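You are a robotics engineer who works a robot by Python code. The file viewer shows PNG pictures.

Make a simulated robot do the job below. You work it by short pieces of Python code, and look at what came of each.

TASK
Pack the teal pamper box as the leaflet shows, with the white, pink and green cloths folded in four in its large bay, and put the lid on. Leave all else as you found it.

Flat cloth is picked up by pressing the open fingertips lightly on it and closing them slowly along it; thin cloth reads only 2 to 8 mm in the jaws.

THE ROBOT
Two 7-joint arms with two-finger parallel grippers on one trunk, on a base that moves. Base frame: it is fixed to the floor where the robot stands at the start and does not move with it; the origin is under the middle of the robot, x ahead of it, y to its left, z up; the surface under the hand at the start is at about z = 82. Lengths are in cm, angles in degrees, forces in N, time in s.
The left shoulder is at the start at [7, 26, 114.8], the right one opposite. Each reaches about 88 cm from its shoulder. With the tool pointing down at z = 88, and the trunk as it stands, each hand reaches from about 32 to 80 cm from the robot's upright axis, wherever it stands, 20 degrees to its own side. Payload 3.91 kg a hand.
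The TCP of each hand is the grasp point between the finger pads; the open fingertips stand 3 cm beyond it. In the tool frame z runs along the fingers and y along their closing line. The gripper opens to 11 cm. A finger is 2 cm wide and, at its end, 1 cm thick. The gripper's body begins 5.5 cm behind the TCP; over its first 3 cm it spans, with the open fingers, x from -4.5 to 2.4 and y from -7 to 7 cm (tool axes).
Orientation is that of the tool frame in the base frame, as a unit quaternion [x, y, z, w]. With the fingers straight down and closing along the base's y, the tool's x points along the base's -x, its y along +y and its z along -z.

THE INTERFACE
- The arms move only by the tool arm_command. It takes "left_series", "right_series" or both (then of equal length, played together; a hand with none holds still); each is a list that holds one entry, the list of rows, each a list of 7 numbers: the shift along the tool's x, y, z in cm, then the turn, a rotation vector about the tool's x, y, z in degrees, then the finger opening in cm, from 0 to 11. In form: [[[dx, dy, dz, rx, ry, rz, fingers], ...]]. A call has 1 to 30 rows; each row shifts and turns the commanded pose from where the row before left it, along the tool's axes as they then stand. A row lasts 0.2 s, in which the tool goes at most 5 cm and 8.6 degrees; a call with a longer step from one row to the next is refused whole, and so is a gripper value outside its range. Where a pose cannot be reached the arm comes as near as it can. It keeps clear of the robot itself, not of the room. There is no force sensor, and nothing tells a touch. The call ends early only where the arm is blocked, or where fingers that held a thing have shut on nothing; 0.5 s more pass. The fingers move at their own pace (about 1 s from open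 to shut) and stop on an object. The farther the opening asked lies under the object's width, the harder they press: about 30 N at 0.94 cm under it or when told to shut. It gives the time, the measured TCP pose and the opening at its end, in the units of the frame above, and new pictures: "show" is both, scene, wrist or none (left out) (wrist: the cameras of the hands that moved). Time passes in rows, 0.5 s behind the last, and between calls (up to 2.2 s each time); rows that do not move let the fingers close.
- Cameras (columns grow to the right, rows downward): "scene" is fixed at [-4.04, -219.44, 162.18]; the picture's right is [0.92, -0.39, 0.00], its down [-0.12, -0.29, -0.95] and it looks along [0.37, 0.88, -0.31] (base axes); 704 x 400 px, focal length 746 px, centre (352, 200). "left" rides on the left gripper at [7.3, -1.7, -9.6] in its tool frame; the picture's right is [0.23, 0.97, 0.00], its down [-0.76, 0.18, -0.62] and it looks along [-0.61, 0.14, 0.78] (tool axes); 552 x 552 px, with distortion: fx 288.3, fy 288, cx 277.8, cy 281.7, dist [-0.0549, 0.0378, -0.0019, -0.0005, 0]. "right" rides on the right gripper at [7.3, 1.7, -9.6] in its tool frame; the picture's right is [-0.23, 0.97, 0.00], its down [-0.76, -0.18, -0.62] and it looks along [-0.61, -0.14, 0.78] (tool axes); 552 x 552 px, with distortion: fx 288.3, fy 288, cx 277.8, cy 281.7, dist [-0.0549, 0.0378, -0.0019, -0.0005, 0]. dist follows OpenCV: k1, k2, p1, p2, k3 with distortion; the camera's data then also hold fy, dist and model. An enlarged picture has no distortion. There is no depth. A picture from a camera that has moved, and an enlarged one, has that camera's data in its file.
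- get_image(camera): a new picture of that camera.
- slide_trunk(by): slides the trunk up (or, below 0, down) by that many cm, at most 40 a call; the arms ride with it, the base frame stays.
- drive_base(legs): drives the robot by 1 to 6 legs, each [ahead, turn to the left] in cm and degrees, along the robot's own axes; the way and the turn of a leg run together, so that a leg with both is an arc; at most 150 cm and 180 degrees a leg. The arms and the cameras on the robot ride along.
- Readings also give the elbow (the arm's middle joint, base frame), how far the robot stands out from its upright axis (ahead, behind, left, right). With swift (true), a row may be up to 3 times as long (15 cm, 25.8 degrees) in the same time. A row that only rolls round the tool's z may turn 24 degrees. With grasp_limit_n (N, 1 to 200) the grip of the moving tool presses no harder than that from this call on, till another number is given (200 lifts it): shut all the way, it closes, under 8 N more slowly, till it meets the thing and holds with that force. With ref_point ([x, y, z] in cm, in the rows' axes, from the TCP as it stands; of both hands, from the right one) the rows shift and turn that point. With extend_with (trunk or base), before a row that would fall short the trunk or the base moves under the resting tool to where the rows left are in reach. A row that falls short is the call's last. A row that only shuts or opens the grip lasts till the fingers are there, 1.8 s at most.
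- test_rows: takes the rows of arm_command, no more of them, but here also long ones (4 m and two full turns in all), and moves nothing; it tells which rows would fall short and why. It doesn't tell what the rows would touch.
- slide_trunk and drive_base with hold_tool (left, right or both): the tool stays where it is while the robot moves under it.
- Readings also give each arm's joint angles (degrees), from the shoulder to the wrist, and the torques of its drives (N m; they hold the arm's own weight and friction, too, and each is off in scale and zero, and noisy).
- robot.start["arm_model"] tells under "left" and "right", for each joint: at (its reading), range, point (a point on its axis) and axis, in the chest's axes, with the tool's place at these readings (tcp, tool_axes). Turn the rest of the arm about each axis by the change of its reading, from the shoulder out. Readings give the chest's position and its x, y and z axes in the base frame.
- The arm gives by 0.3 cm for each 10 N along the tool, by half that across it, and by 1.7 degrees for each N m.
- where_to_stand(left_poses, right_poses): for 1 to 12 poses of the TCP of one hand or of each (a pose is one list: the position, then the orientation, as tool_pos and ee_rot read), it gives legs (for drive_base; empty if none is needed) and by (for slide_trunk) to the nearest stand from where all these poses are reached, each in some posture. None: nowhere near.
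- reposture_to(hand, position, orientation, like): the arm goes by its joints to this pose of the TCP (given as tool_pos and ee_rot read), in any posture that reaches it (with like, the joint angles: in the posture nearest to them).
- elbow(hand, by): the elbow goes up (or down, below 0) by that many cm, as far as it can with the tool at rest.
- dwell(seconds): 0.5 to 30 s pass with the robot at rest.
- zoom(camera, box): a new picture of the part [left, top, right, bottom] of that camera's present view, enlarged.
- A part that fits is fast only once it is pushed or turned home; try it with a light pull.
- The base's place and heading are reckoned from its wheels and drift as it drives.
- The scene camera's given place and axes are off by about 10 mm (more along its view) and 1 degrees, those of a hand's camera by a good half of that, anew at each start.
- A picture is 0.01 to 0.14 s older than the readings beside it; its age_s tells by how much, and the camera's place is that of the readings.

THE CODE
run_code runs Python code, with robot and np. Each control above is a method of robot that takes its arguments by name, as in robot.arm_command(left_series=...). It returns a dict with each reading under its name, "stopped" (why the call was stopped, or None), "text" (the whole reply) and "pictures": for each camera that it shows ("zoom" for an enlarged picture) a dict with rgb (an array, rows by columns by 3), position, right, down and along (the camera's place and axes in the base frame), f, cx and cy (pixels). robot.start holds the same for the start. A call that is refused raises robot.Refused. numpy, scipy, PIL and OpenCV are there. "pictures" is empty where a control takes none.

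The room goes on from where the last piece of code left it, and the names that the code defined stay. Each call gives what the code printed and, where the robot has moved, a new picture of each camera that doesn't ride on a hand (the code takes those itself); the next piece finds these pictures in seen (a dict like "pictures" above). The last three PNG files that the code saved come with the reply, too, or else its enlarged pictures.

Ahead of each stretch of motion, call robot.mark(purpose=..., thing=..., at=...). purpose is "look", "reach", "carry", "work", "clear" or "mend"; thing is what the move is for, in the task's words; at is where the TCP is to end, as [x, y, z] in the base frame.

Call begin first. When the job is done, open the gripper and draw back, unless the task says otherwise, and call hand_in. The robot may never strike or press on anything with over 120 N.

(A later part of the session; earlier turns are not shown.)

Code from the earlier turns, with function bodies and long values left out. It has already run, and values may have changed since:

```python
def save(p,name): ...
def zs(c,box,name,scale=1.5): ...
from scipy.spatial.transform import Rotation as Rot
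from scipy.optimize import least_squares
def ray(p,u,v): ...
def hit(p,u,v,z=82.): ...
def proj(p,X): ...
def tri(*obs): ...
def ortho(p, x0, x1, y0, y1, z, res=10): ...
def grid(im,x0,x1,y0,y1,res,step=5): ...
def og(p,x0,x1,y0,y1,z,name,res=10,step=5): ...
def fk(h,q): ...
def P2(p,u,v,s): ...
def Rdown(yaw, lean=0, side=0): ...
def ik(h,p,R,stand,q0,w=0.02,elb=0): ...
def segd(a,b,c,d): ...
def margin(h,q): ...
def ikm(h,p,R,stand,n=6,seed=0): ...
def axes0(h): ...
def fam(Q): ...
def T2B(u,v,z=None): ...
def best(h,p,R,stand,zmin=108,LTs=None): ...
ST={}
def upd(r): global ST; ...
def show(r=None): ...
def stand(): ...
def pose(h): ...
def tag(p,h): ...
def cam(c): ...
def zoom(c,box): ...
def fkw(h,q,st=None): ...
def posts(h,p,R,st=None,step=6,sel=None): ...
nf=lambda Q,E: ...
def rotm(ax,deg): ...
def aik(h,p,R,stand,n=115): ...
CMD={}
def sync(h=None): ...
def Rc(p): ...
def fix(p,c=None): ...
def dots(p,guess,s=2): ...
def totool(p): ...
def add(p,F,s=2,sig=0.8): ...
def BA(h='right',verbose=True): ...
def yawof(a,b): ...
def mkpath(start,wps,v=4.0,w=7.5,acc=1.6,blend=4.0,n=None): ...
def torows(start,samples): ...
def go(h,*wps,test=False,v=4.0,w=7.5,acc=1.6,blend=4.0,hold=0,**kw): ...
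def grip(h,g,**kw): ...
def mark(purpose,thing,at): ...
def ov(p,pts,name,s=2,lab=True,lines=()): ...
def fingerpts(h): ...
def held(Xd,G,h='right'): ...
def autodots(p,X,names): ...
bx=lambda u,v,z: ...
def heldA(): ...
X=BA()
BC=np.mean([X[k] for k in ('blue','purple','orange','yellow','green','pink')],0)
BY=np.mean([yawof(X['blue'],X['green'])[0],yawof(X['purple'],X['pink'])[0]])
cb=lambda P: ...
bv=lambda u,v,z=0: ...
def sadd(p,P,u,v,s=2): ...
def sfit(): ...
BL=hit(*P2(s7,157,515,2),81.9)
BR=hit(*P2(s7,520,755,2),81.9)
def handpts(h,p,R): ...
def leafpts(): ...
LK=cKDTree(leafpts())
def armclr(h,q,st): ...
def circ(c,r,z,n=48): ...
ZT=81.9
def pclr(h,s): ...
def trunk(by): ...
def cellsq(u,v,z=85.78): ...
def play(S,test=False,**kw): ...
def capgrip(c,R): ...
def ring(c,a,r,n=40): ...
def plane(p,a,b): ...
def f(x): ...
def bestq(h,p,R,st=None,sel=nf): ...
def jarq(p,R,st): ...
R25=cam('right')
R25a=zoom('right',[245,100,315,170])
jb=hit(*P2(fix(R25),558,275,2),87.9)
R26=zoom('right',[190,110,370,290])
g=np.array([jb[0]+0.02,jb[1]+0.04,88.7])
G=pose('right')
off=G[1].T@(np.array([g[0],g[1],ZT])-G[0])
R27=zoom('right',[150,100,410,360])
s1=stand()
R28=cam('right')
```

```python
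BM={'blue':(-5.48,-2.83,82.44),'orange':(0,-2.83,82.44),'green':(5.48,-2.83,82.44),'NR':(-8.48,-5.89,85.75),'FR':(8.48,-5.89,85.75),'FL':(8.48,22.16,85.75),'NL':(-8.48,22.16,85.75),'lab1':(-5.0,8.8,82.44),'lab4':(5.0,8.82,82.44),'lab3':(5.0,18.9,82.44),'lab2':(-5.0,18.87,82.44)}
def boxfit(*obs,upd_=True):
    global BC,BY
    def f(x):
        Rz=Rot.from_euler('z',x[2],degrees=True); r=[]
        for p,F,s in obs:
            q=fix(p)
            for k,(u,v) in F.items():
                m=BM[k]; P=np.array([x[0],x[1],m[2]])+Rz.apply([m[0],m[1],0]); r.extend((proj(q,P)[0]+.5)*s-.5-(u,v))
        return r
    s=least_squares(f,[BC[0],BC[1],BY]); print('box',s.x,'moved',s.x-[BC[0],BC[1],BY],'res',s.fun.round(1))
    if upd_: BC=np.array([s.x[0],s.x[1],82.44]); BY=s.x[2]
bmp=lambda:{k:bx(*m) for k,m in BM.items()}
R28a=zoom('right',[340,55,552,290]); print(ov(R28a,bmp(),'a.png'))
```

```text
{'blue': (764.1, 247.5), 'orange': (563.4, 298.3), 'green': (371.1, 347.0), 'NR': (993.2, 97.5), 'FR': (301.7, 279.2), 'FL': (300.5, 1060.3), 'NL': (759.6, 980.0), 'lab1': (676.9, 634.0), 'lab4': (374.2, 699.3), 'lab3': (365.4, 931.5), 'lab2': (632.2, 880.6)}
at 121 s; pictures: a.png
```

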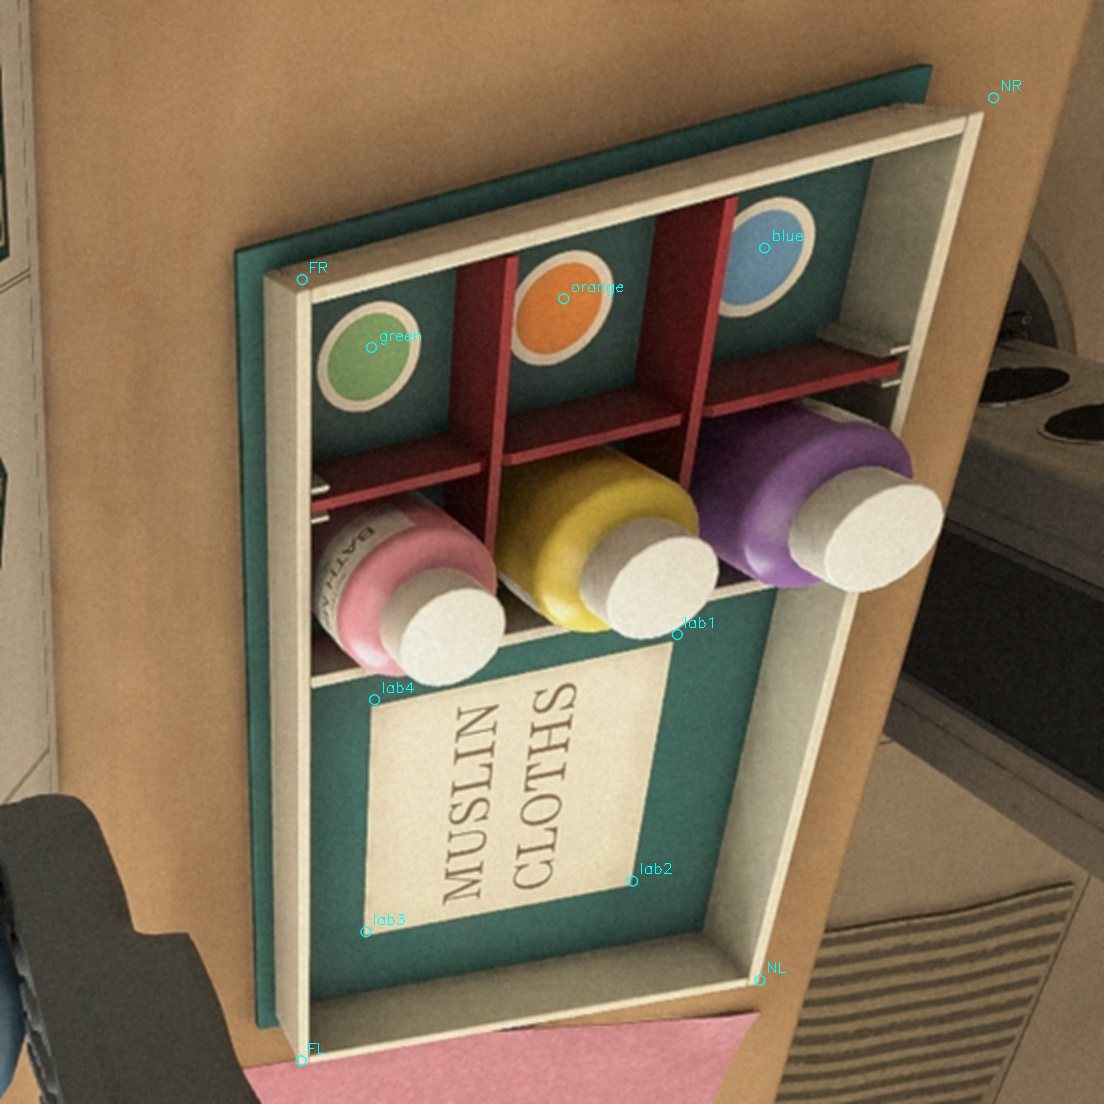

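```python
boxfit((R28a,dict(green=(369,356),orange=(562,307),NR=(984,111),FR=(296,290),FL=(301,1063),NL=(758,984),lab1=(672,642),lab4=(371,706),lab3=(364,936),lab2=(631,885)),2))
Rq=Rdown(BY+90); pl=bx(-5.5,-2.8,82.44)-Rq@off
wps=[([72,-46,111],),(bx(-1,-5.5,97),Rq),(pl+[0,0,5.8],),(pl+[0,0,4.1],)]
go('right',*wps,(pl,),test=True)
print(min(LK.query(s_[0]+s_[1]@off)[0] for s_ in mkpath(CMD['right'],wps)))
go('right',*wps,v=3.5,acc=1.1)
p_,R_=pose('right'); b=p_+R_@off; print(cb(b),ST['right_elbow'])
R29=zoom('right',[130,50,430,350]); ov(R29,bmp(),'a.png',lines=[circ(b,2.2,b[2]),cellsq(-5.5,-2.83)])
Sz=zs('scene',[260,215,370,278],'b.png',2)
```

```text
box [ 58.56 -41.25  13.16] moved [0.03 0.25 0.14] res [-1.5  0.6 -3.   0.9  2.  -2.3  1.9  0.5 -1.4  2.3 -0.7  0.6  1.7 -1.4  0.9  0.1  0.1  0.7 -0.9  0.7]
13 every row is in reach
8.401832333162861
STOPPED t: 123.1
left_tool_pos: [42.95, 34.66, 136.54]
left_ee_rot: [-0.137, 0.991, 0.001, -0.001]
left_finger_gap: 11.0
left_joint angles: [-18.5, 138.1, 24.1, 112.3, -67.5, 40.0, 138.9]
left_joint torques: [13.12, 10.62, 5.07, -4.5, 0.0, 0.12, 0.07]
left_elbow: [17.9, 35.5, 166.4]
right_tool_pos: [64.95, -46.49, 103.58]
right_ee_rot: [0.781, -0.625, -0.001, -0.002]
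right_finger_gap: 0.85
right_joint angles: [97.1, 59.7, -122.8, 114.5, -63.9, -7.3, 55.0]
right_joint torques: [15.75, -3.17, 7.23, 0.45, -0.01, -0.05, 0.13]
right_elbow: [56.3, -65.6, 140.7]
right joints allow a turn about the tool's z of: [110.0, -230.0]
trunk travel left (down, up): [-90.7, 3.3]
robot x, y, heading: [13.41, -18.12, 15.5]
stands out: [48.0, 28.0, 59.0, 65.0]
chest position: [13.41, -18.14, 139.73]
chest axes: [[0.9625, 0.2711, -0.0001], [-0.2711, 0.9625, 0.0001], [0.0001, -0.0001, 1.0]]
stopped in row 9 (right hand): the held thing left the tool; the commanded pose is now the measured one
[ 5.04 -6.56 96.72] [56.3, -65.6, 140.7]
at 123 s; pictures: scene, a.png, b.png
```

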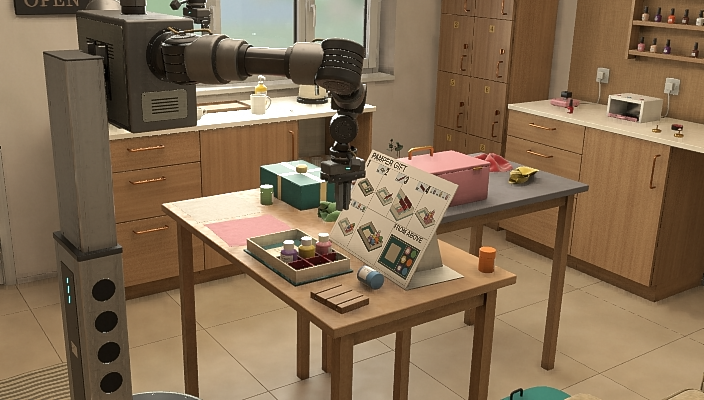

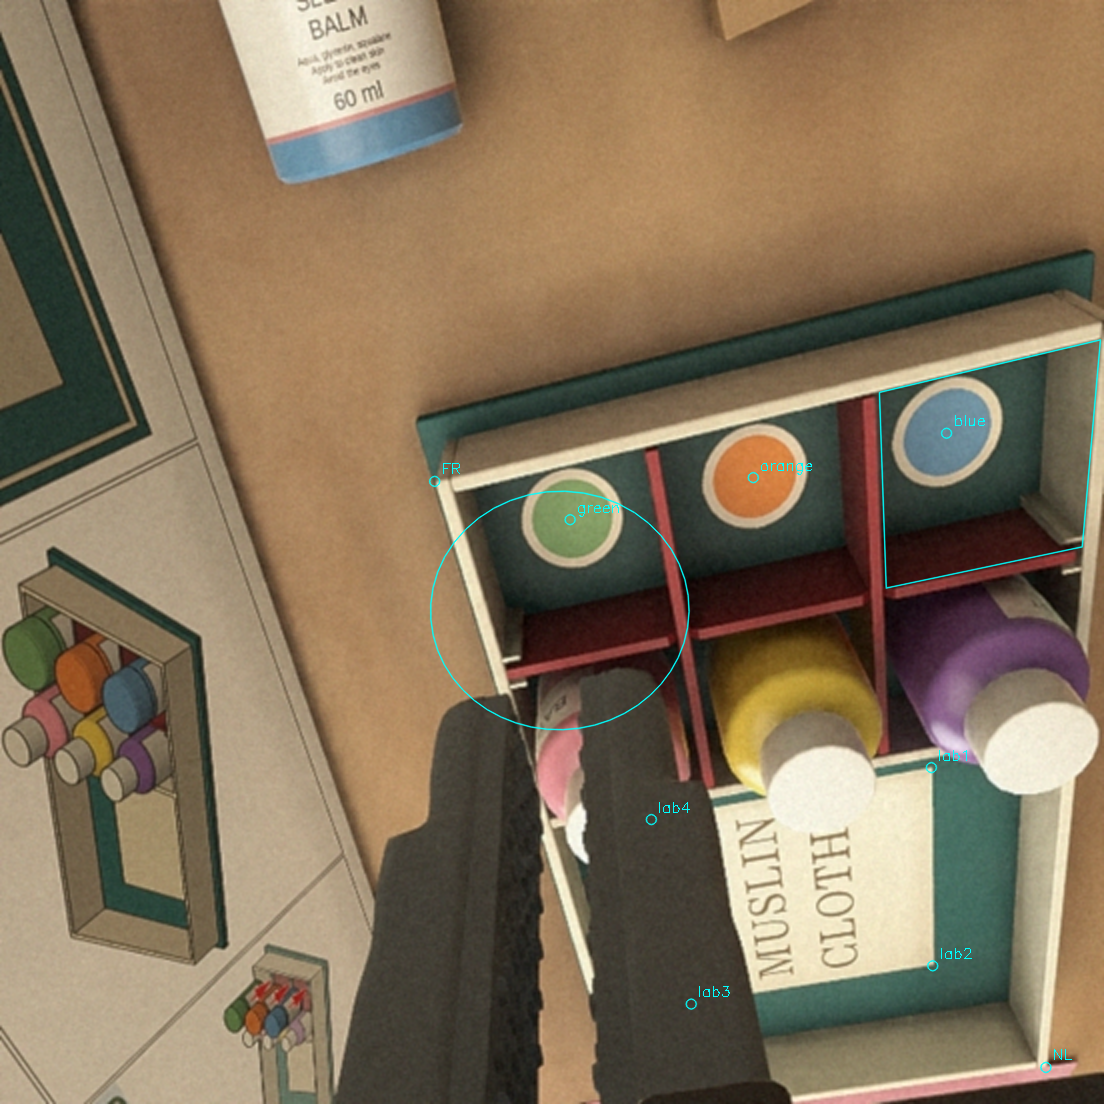

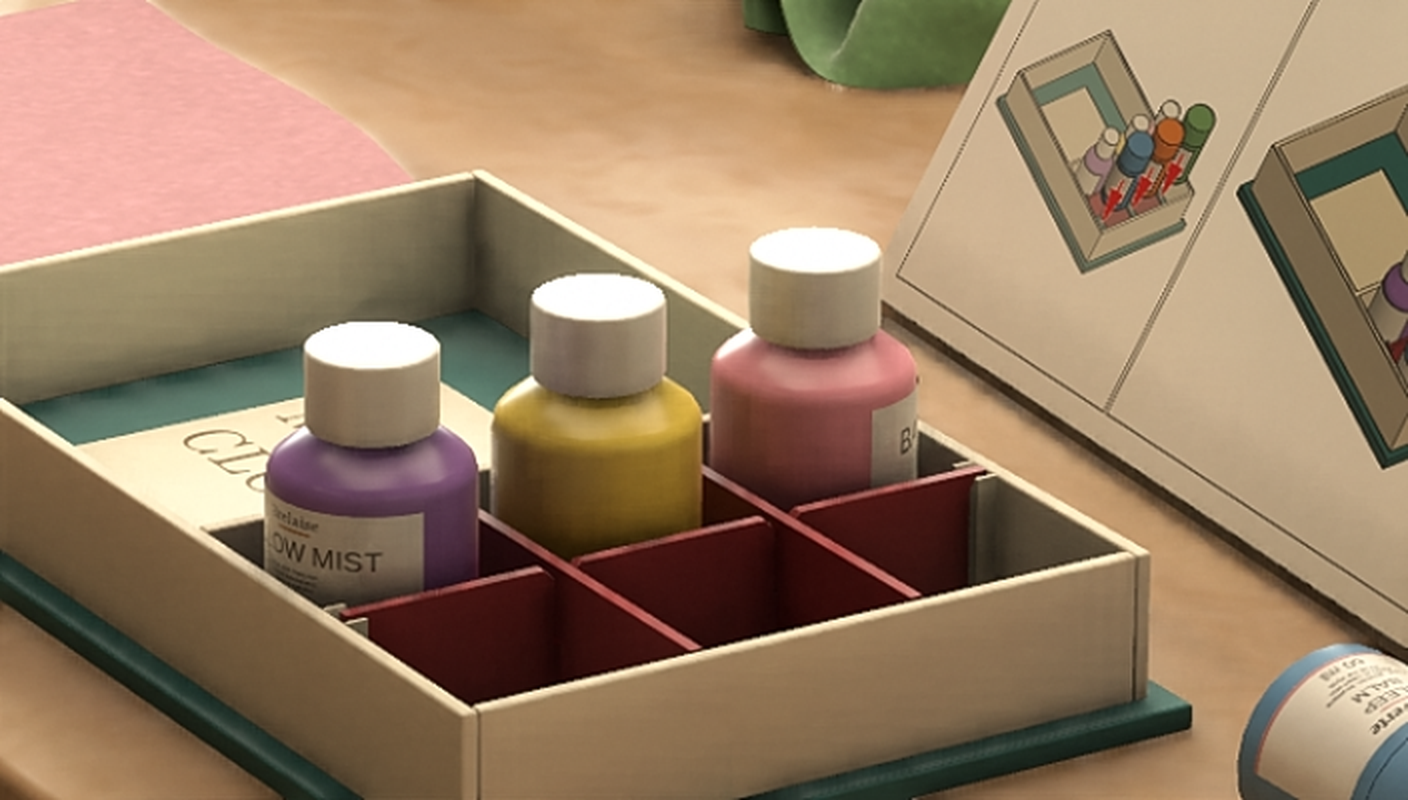

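```python
R30=cam('right'); save(R30,'a.png')
R30a=zs('right',[150,0,300,150],'b.png',2)
S30=zs('scene',[335,250,415,295],'c.png',2)
print(CMD['right'][2])
```

```text
0.0
at 123 s; pictures: a.png, b.png, c.png
```

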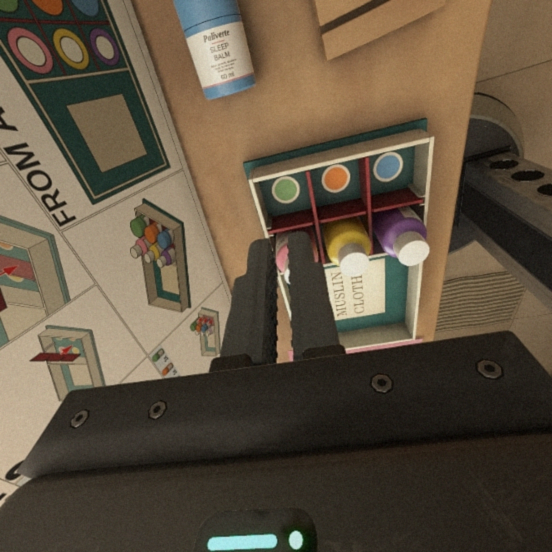

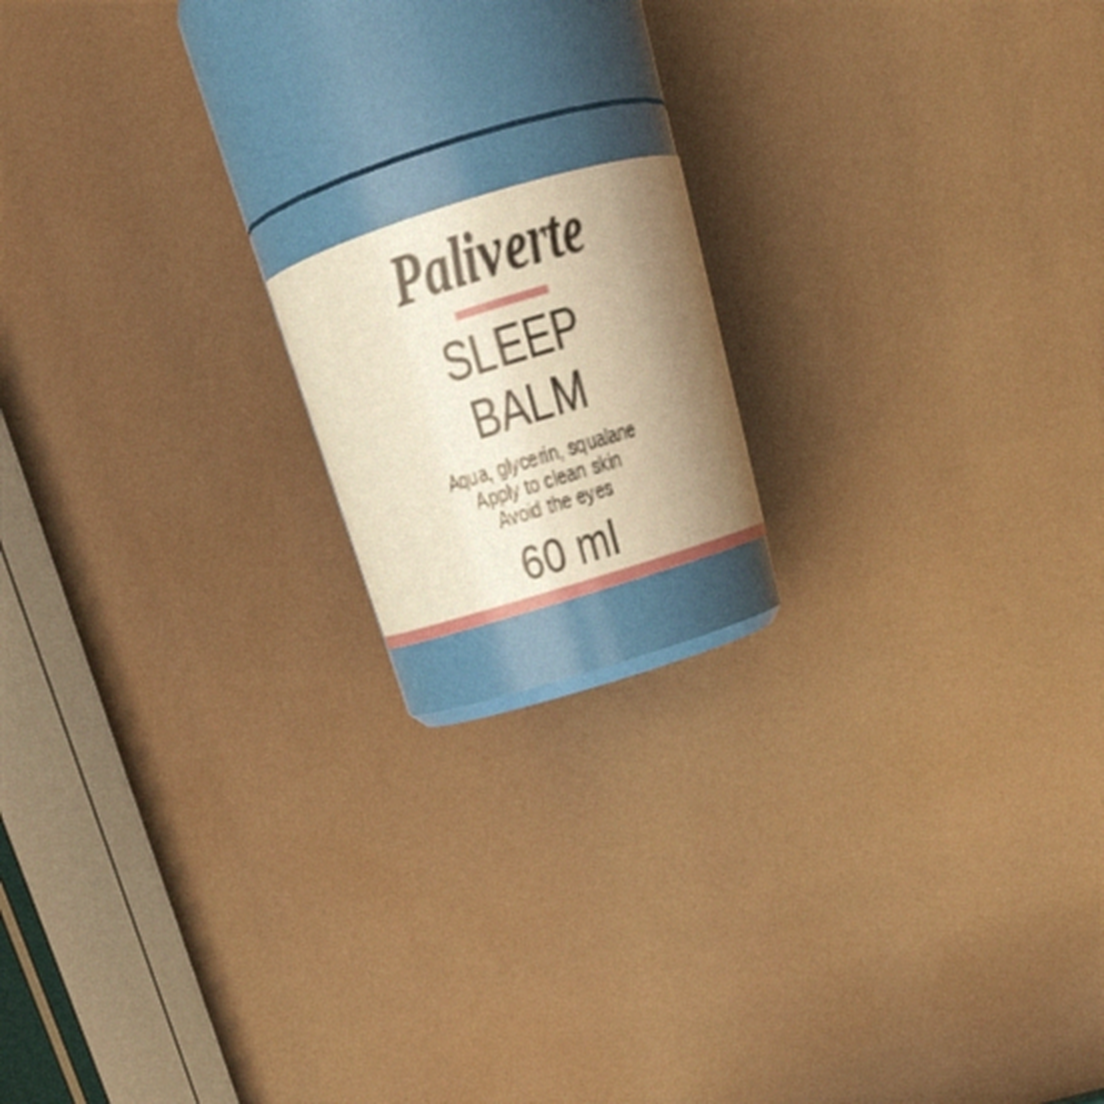

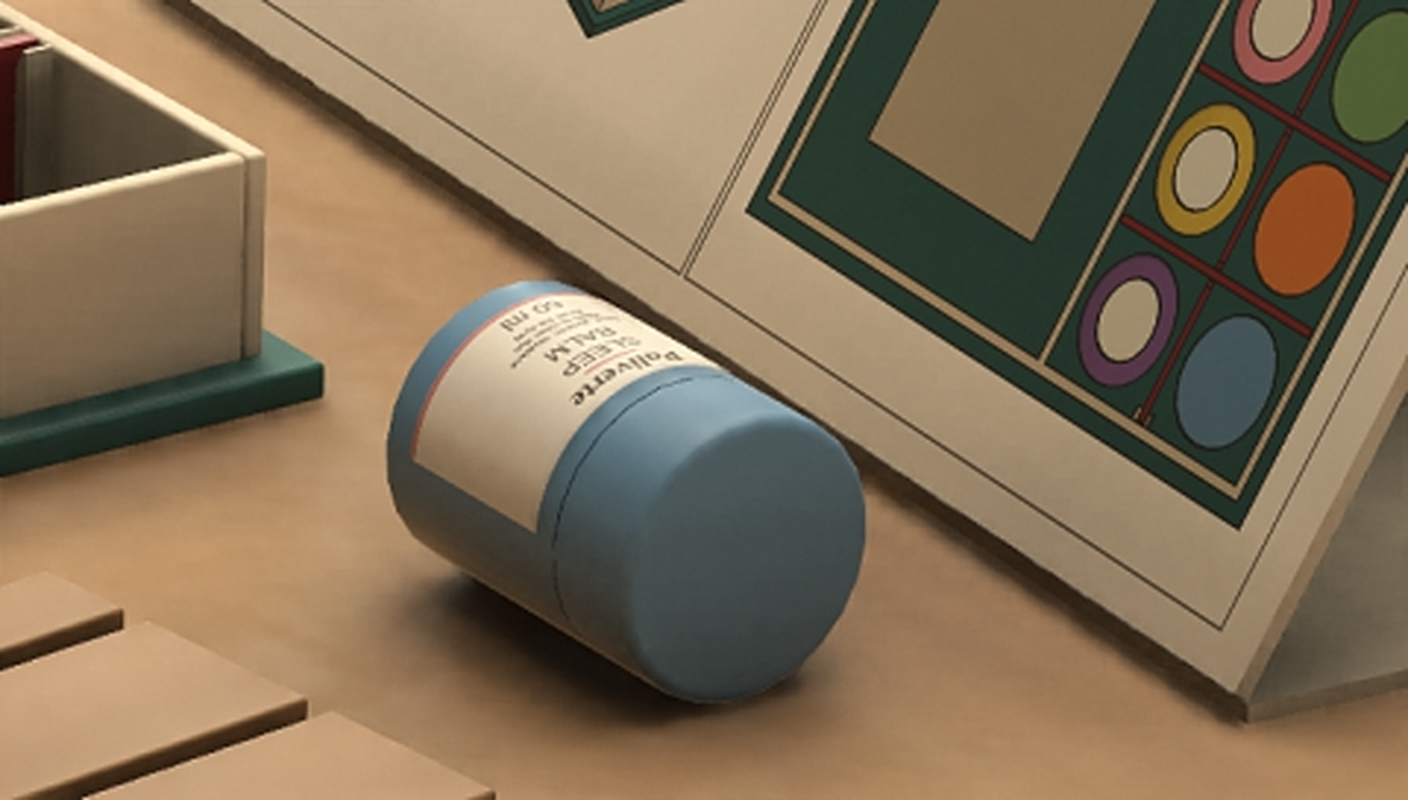

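```python
q=fix(R30a); zc=ZT+2.24
pls=[plane(q,(186,40),(405,705)),plane(q,(645,20),(777,595))]
def f(x):
    r=[]
    for o,n in pls:
        for s in (-2,2):
            c=np.array([x[0]+s*np.cos(x[2]),x[1]+s*np.sin(x[2]),x[3]]); r.append(abs((c-o)@n)-2.23)
    return r+[(x[1]+56),(x[3]-zc)*0.3]
s=least_squares(f,[71,-56,1.8,zc]); print(s.x,np.degrees(s.x[2]),s.fun)
hb=np.degrees(s.x[2]); ab=np.array([np.cos(s.x[2]),np.sin(s.x[2]),0]); c0=np.array([s.x[0],s.x[1],s.x[3]])
mid=hit(*P2(q,600,680,2),c0[2]+2.0); base=c0+ab*((mid-c0)@ab); top=base-6.05*ab; print(top,base)
ov(R30a,{},'a.png',lines=[ring(base,ab,2.0),ring(base-0.2*ab,ab,2.23),ring(top+1.8*ab,ab,2.23),ring(top,ab,2.2)])
print('leaflet foot',hit(*P2(q,2,420,2),82.3),hit(*P2(q,232,1100,2),82.3),BL,BR)
def jargrip(phi,side):
    R=Rot.from_rotvec(ab*np.radians(side)).as_matrix()@Rdown(hb,phi); up=np.cross(ab,R[:,1]); up*=np.sign(up[2])
    s0=2.3-0.95*np.cos(np.radians(phi)); return top+ab*s0-0.55*up-3*R[:,2],R
for phi in (45,50):
  for side in (0,12,-12,20,-20):
    g,R=jargrip(phi,side); hp=handpts('right',g,R)
    print(phi,side,g,'clr %.1f'%LK.query(hp)[0].min(),'low %.1f'%hp[:,2].min(),bestq('right',g,R))
  ob=R.T@(base-g)
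  for yaw in (BY+90,BY-135,BY-90):
    Rq=Rdown(yaw,phi-90); p=bx(-5.5,-2.8,82.44)-Rq@ob; print('   place',yaw,p,bestq('right',p,Rq),bestq('right',p+[0,0,6],Rq))
```

```text
[ 70.15 -56.     1.79  84.13] 102.8384117694485 [-0. -0. -0. -0.  0. -0.]
[ 70.6  -57.95  84.13] [ 69.25 -52.05  84.13]
leaflet foot [ 76.15 -54.32  82.3 ] [ 75.07 -46.94  82.3 ] [ 71.11 -19.96  81.9 ] [ 77.56 -61.08  81.9 ]
45 0 [ 70.71 -58.43  85.7 ] clr 2.5 low 84.6 (19, array([  48.,   46., -121.,   22.,   -1.,   77.,   33.]), array([ 53., -60., 120.]))
45 12 [ 71.03 -58.35  85.67] clr 1.6 low 84.5 None
45 -12 [ 70.39 -58.5   85.67] clr 3.9 low 83.8 (34, array([  47.,   54., -111.,   37.,   -5.,   65.,   19.]), array([ 52., -64., 122.]))
45 20 [ 71.23 -58.31  85.61] clr 0.6 low 84.3 None
45 -20 [ 70.18 -58.55  85.61] clr 4.9 low 83.2 (39, array([  43.,   57., -106.,   42.,    1.,   61.,   16.]), array([ 50., -66., 122.]))
   place 103.15604107502915 [ 53.48 -43.7   88.98] None None
   place -121.84395892497085 [ 53.01 -46.57  88.98] (34, array([  13.,   75.,  -85.,  110.,   16.,   -4., -134.]), array([ 40., -75., 128.])) (23, array([  43.,   82., -116.,  120.,   19.,   -8., -132.]), array([ 41., -76., 133.]))
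   place -76.84395892497085 [ 54.2  -46.76  88.98] (17, array([  60.,   69., -125.,   95.,   -9.,   27., -155.]), array([ 49., -71., 130.])) (17, array([  68.,   77., -122.,  104.,  -20.,   25., -155.]), array([ 47., -73., 134.]))
50 0 [ 70.73 -58.54  85.51] clr 2.4 low 83.3 None
50 12 [ 71.01 -58.48  85.48] clr 1.6 low 83.2 None
50 -12 [ 70.45 -58.6   85.48] clr 3.5 low 82.4 (14, array([  41.,   46., -107.,   17.,   -1.,   81.,   22.]), array([ 52., -60., 118.]))
50 20 [ 71.19 -58.43  85.43] clr 0.7 low 83.1 None
50 -20 [ 70.27 -58.64  85.43] clr 4.4 low 81.9 (24, array([  39.,   51., -101.,   27.,    1.,   74.,   16.]), array([ 50., -63., 119.]))
   place 103.15604107502915 [ 53.53 -43.89  89.1 ] (1, array([  72.,   13., -142.,  107.,  -83.,  -24.,  111.]), array([ 62., -38., 126.])) None
   place -121.84395892497085 [ 53.11 -46.4   89.1 ] (31, array([ -26.,   66.,  -26.,  112.,  -13.,  -10., -140.]), array([ 32., -75., 124.])) (21, array([ -38.,   69.,   -8.,  122.,  -20.,  -13., -134.]), array([ 31., -77., 127.]))
   place -76.84395892497085 [ 54.16 -46.57  89.1 ] (17, array([  61.,   70., -123.,   98.,  -14.,   20., -155.]), array([ 49., -71., 131.])) (17, array([  65.,   77., -116.,  108.,  -25.,   18., -154.]), array([ 46., -74., 134.]))
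at 123 s; pictures: a.png
```

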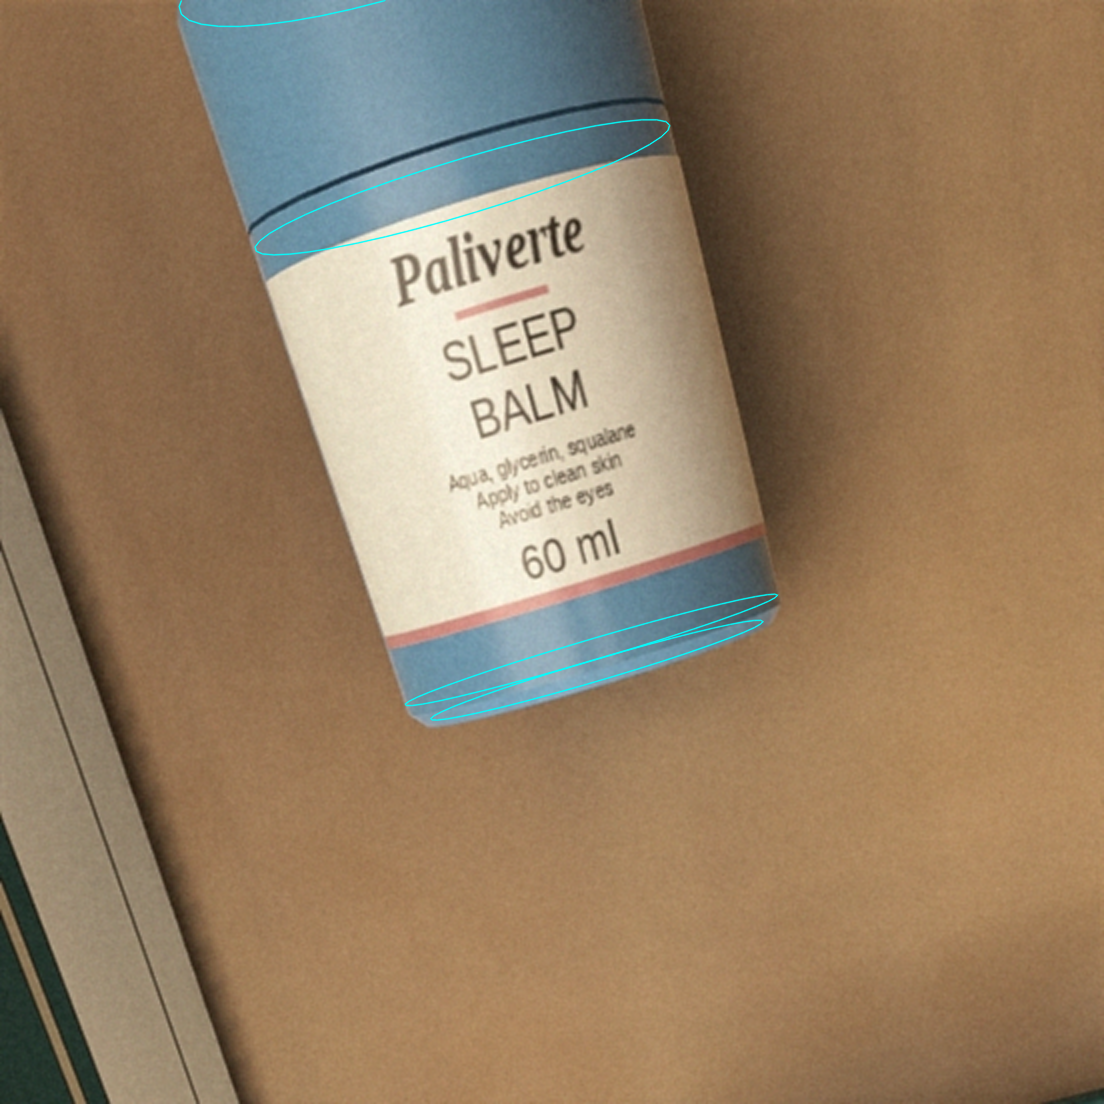

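```python
top=top-0.05*ab; base=top+6.1*ab
def jargrip(phi,side):
    R=Rot.from_rotvec(ab*np.radians(side)).as_matrix()@Rdown(hb,phi); up=np.cross(ab,R[:,1]); up*=np.sign(up[2])
    s0=2.35-0.95*np.cos(np.radians(phi)); return top+ab*s0-0.45*up-3*R[:,2],R
g,Rk=jargrip(42,-10); pre=g-3*Rk[:,2]+[0,0,2]
print(g,bestq('right',g,Rk),LK.query(handpts('right',g,Rk))[0].min(),[ (g+Rk@[sx*.95,sy*y,3]).round(2) for sx in (1,) for sy in (1,-1) for y in (2.9,3.9)])
wps=[(pre+[-1,1,4],Rk,5.7),(pre,)]
go('right',*wps,(g,),test=True)
mark('mend','blue jar',g)
go('right',*wps)
R31=zoom('right',[130,60,430,360]); ov(R31,fingerpts('right'),'a.png',lines=[ring(base,ab,2.0),ring(top+1.65*ab,ab,2.23),ring(top,ab,2.1)])
S31=zs('scene',[300,200,460,310],'b.png',2)
```

```text
[ 70.39 -58.42  85.89] (38, array([  50.,   55., -108.,   41.,  -19.,   60.,   10.]), array([ 52., -65., 123.])) 3.8367209456566 [array([ 67.8 , -57.67,  82.56]), array([ 66.84, -57.89,  82.39]), array([ 73.37, -56.4 ,  83.57]), array([ 74.33, -56.18,  83.74])]
11 every row is in reach
right rows 10 at [ 70.44 -60.47  90.07] err [-0.02 -0.01 -0.01] rot [0.2  0.09 0.05] gap 5.73 q [57.9, 61.3, -116.4, 49.3, -14.8, 59.3, 14.9] trunk 139.73
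["right joints allow a turn about the tool's z of: [200.0, -250.0]"]
at 126 s; pictures: scene, a.png, b.png
```

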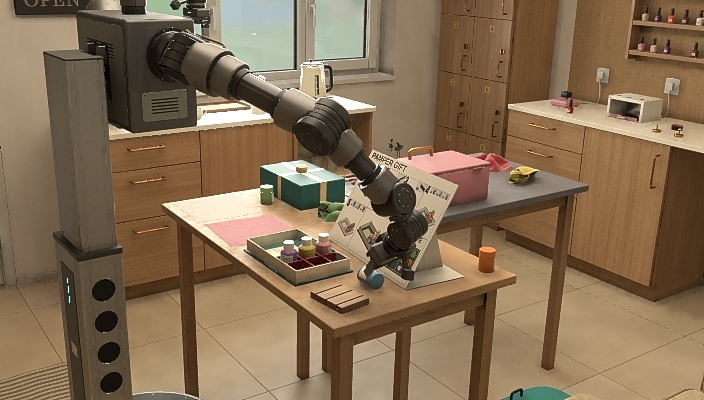

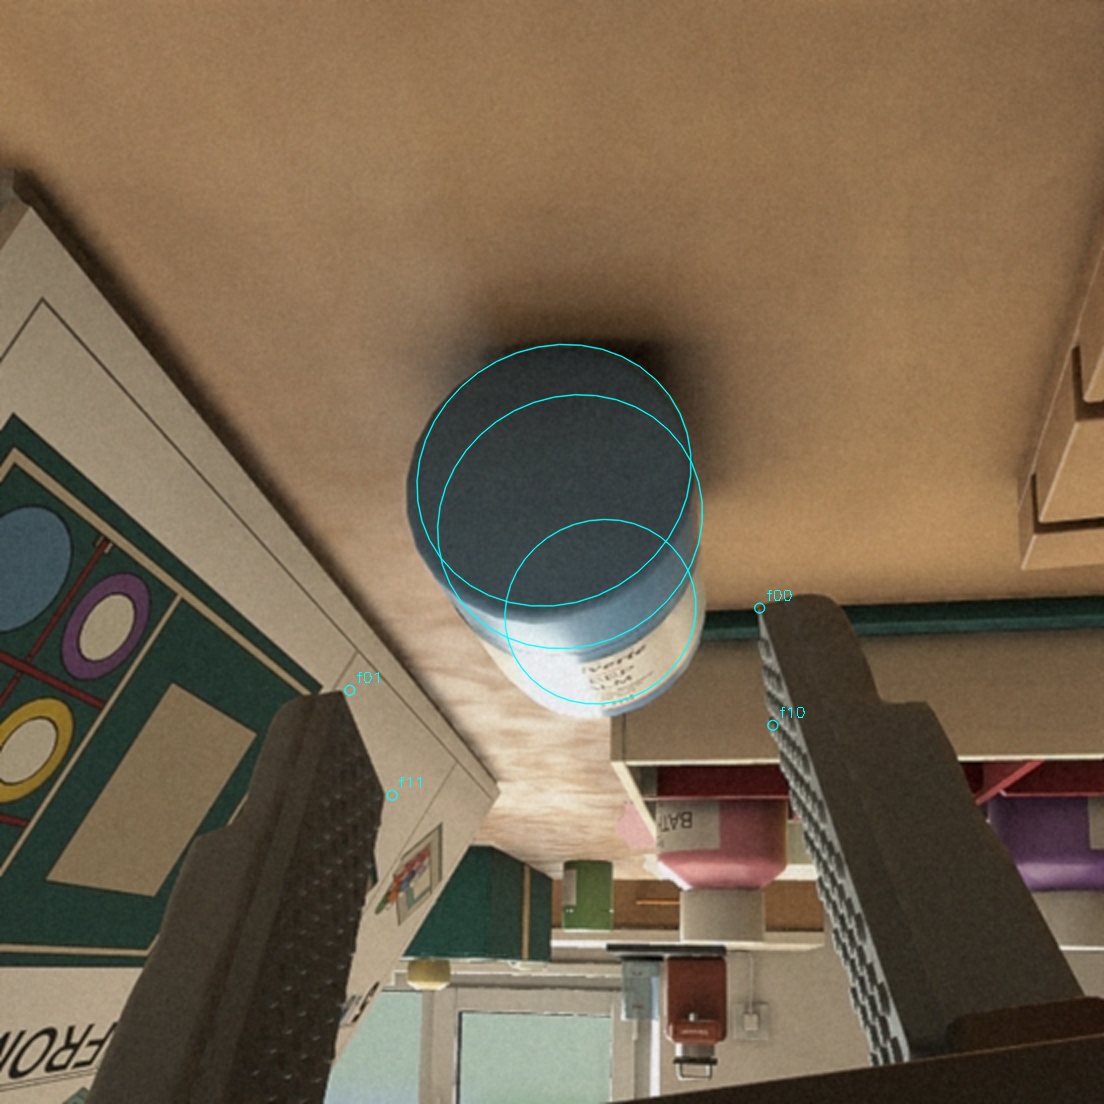

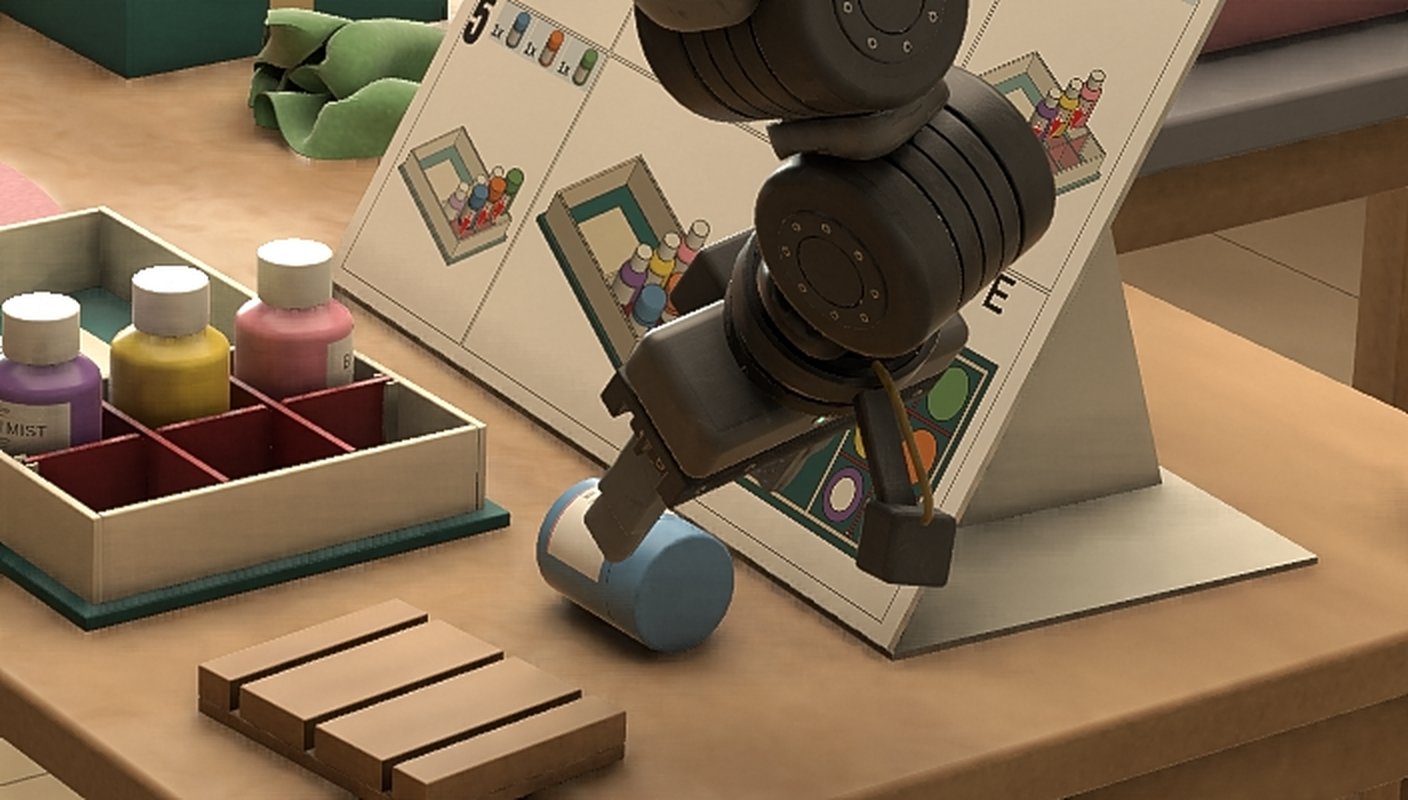

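```python
sync('right'); g=g+[0,0.03,0.06]
go('right',(g,Rk,5.5),v=2)
grip('right',0,grasp_limit_n=200); G=pose('right'); sync('right')
R32=zoom('right',[150,100,410,360]); ov(R32,fingerpts('right'),'a.png',lines=[ring(base,ab,2.0),ring(top+1.65*ab,ab,2.23),ring(top,ab,2.1)])
off=G[1].T@(base+[0,0,0.05]-G[0]); off[1]=0; axl=G[1].T@ab; axl[1]=0; axl/=np.linalg.norm(axl); ln=-np.degrees(np.arctan2(abs(axl[0]),axl[2])); print(off,axl,ln)
cen=off-3.05*axl
Rq=Rdown(260,ln); pl=bx(-5.5,-2.8,82.44)-Rq@off; print(Rq@axl)
def byc(c,R): return (np.array(c)-R@cen,R)
wps=[(G[0]+[-1,0,5],),byc([64,-55,90.5],Rdown(145,20)),byc([59,-53,91],Rdown(200,-15)),byc(bx(-5.5,-6,90.8),Rdown(250,ln+4)),(pl+[0,0,4.9],Rq),(pl+[0,0,4.1],)]
go('right',*wps,(pl,),w=8.3,test=True)
for s_ in mkpath(CMD['right'],wps,w=8.3)[::2]:
    J=np.vstack([ring(s_[0]+s_[1]@off,s_[1]@axl,2.23),ring(s_[0]+s_[1]@(off-6.1*axl),s_[1]@axl,2.23)])
    print(s_[0],'centre',cb(s_[0]+s_[1]@cen),'low %.1f'%J[:,2].min(),handpts('right',s_[0],s_[1])[:,2].min().round(1),LK.query(handpts('right',s_[0],s_[1]))[0].min().round(1),bestq('right',s_[0],s_[1]))
```

```text
right rows 4 at [ 70.46 -58.37  85.93] err [ 0.07  0.02 -0.02] rot [ 0.11  0.04 -0.07] gap 5.43 q [50.9, 55.4, -112.4, 42.0, -11.7, 59.8, 16.2] trunk 139.73
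["right joints allow a turn about the tool's z of: [190.0, -240.0]"]
right rows 1 at [ 70.49 -58.37  85.89] err [ 0.1   0.02 -0.06] rot [-0.2  -0.18 -0.08] gap 4.41 q [51.0, 55.6, -112.3, 42.5, -11.7, 59.1, 16.0] trunk 139.73
["right joints allow a turn about the tool's z of: [190.0, -240.0]"]
[-3.66  0.    5.57] [-0.75  0.    0.67] -48.24259058902455
[ 0.  0. -1.]
27 every row is in reach
[ 70.31 -58.37  86.8 ] centre [  7.87 -15.95  85.12] low 82.9 85.8 4.3 (41, array([  50.,   57., -104.,   43.,  -27.,   57.,    4.]), array([ 52., -65., 124.]))
[ 69.15 -58.18  91.12] centre [  6.55 -15.56  89.29] low 86.9 90.6 7.0 (44, array([  57.,   64., -103.,   58.,  -37.,   48.,   -1.]), array([ 51., -68., 129.]))
[ 67.97 -57.51  91.98] centre [  4.77 -15.02  89.69] low 86.9 93.5 8.0 (36, array([  66.,   63., -109.,   64.,  -47.,   39.,  -13.]), array([ 53., -68., 131.]))
[ 66.78 -56.85  92.83] centre [  3.1  -14.71  90.16] low 87.1 96.4 9.2 (28, array([  75.,   61., -118.,   72.,  -53.,   29.,  -19.]), array([ 55., -67., 133.]))
[ 65.4  -56.09  93.49] centre [  1.62 -14.34  90.5 ] low 87.2 97.9 9.4 (27, array([  78.,   63., -118.,   82.,  -56.,   15.,  -25.]), array([ 54., -67., 134.]))
[ 63.74 -55.19  93.85] centre [  0.35 -13.64  90.54] low 87.0 98.5 11.5 (28, array([  74.,   68., -111.,   95.,  -56.,    0.,  -33.]), array([ 52., -70., 134.]))
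[ 62.07 -54.29  94.2 ] centre [ -0.76 -12.9   90.65] low 86.9 99.1 14.2 (33, array([  74.,   72., -113.,  106.,  -50.,  -12.,  -43.]), array([ 50., -71., 135.]))
[ 60.4  -53.4   94.56] centre [ -1.72 -12.09  90.84] low 87.1 98.9 17.2 (29, array([ 43.,  76., -78., 114., -52., -26., -59.]), array([ 45., -74., 131.]))
[ 58.81 -52.51  94.72] centre [ -2.55 -10.98  90.93] low 87.2 98.4 19.8 (25, array([-11.,  68., -14., 118., -56., -33., -85.]), array([ 37., -75., 125.]))
[ 57.31 -51.63  94.59] centre [-3.38 -9.49 90.81] low 87.1 97.1 22.1 (25, array([ -28.,   69.,   -4.,  119.,  -40.,  -23., -108.]), array([ 33., -76., 126.]))
[ 55.81 -50.76  94.46] centre [-4.29 -7.92 90.77] low 87.3 96.1 22.4 (27, array([ -37.,   70.,   -1.,  116.,  -30.,  -10., -127.]), array([ 32., -77., 127.]))
[ 54.33 -49.81  94.31] centre [-5.28 -6.22 90.78] low 87.6 95.2 22.9 (31, array([ -30.,   80.,  -24.,  112.,  -11.,    5., -138.]), array([ 36., -77., 131.]))
[ 53.56 -47.02  93.75] centre [-5.5  -2.91 90.36] low 87.3 94.1 21.0 (28, array([  25.,   81.,  -86.,  109.,   -2.,   15., -143.]), array([ 41., -76., 132.]))
at 128 s; pictures: scene, a.png
```

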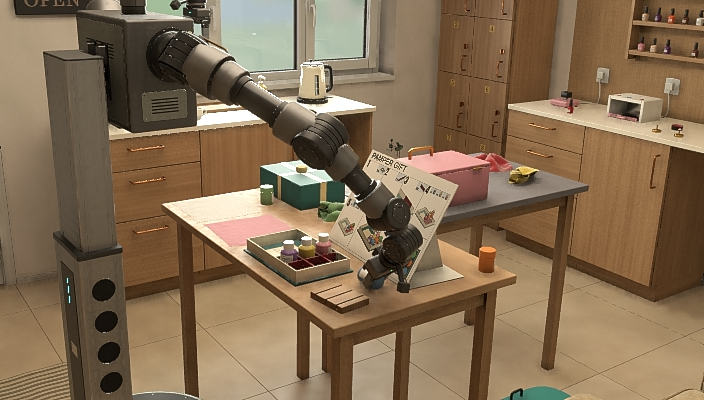

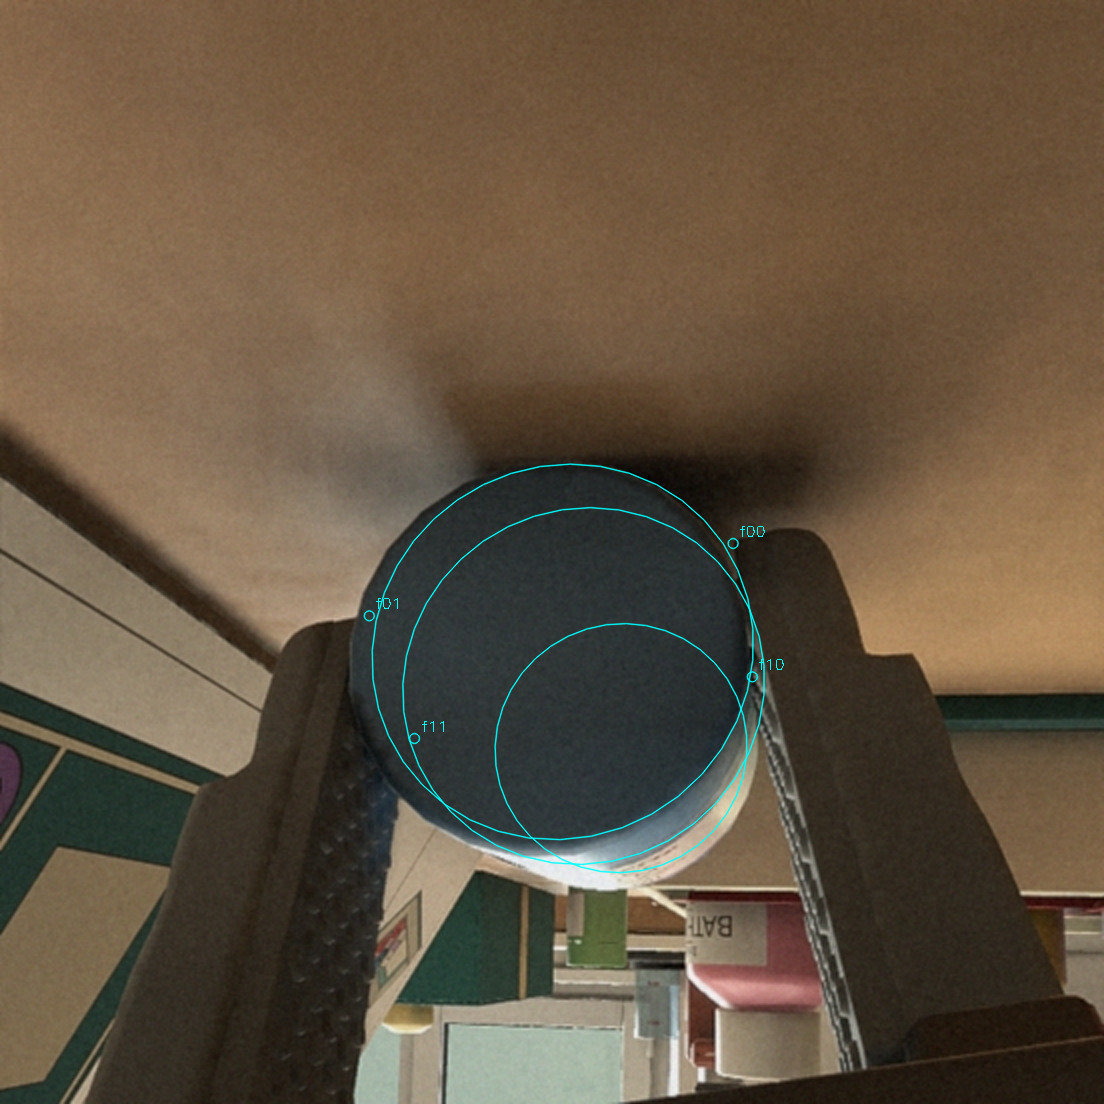

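```python
mark('carry','blue jar',pl)
go('right',*wps,w=8.3)
p_,R_=pose('right'); b=p_+R_@off; print(cb(b),ST['right_elbow'])
R33=zoom('right',[130,80,430,380]); ov(R33,bmp(),'a.png',lines=[circ(b,2.2,b[2]+6.1),cellsq(-5.5,-2.83)])
Sz=zs('scene',[260,215,370,278],'b.png',2)
```

```text
right rows 26 at [ 53.55 -46.94  93.08] err [ 0.01 -0.02  0.1 ] rot [-0.05  0.16 -0.07] gap 4.39 q [52.5, 79.1, -120.4, 107.6, 6.4, 14.8, -140.6] trunk 139.79
["right joints allow a turn about the tool's z of: [310.0, -30.0]"]
[-5.51 -2.82 86.64] [43.7, -74.7, 132.6]
at 133 s; pictures: scene, a.png, b.png
```

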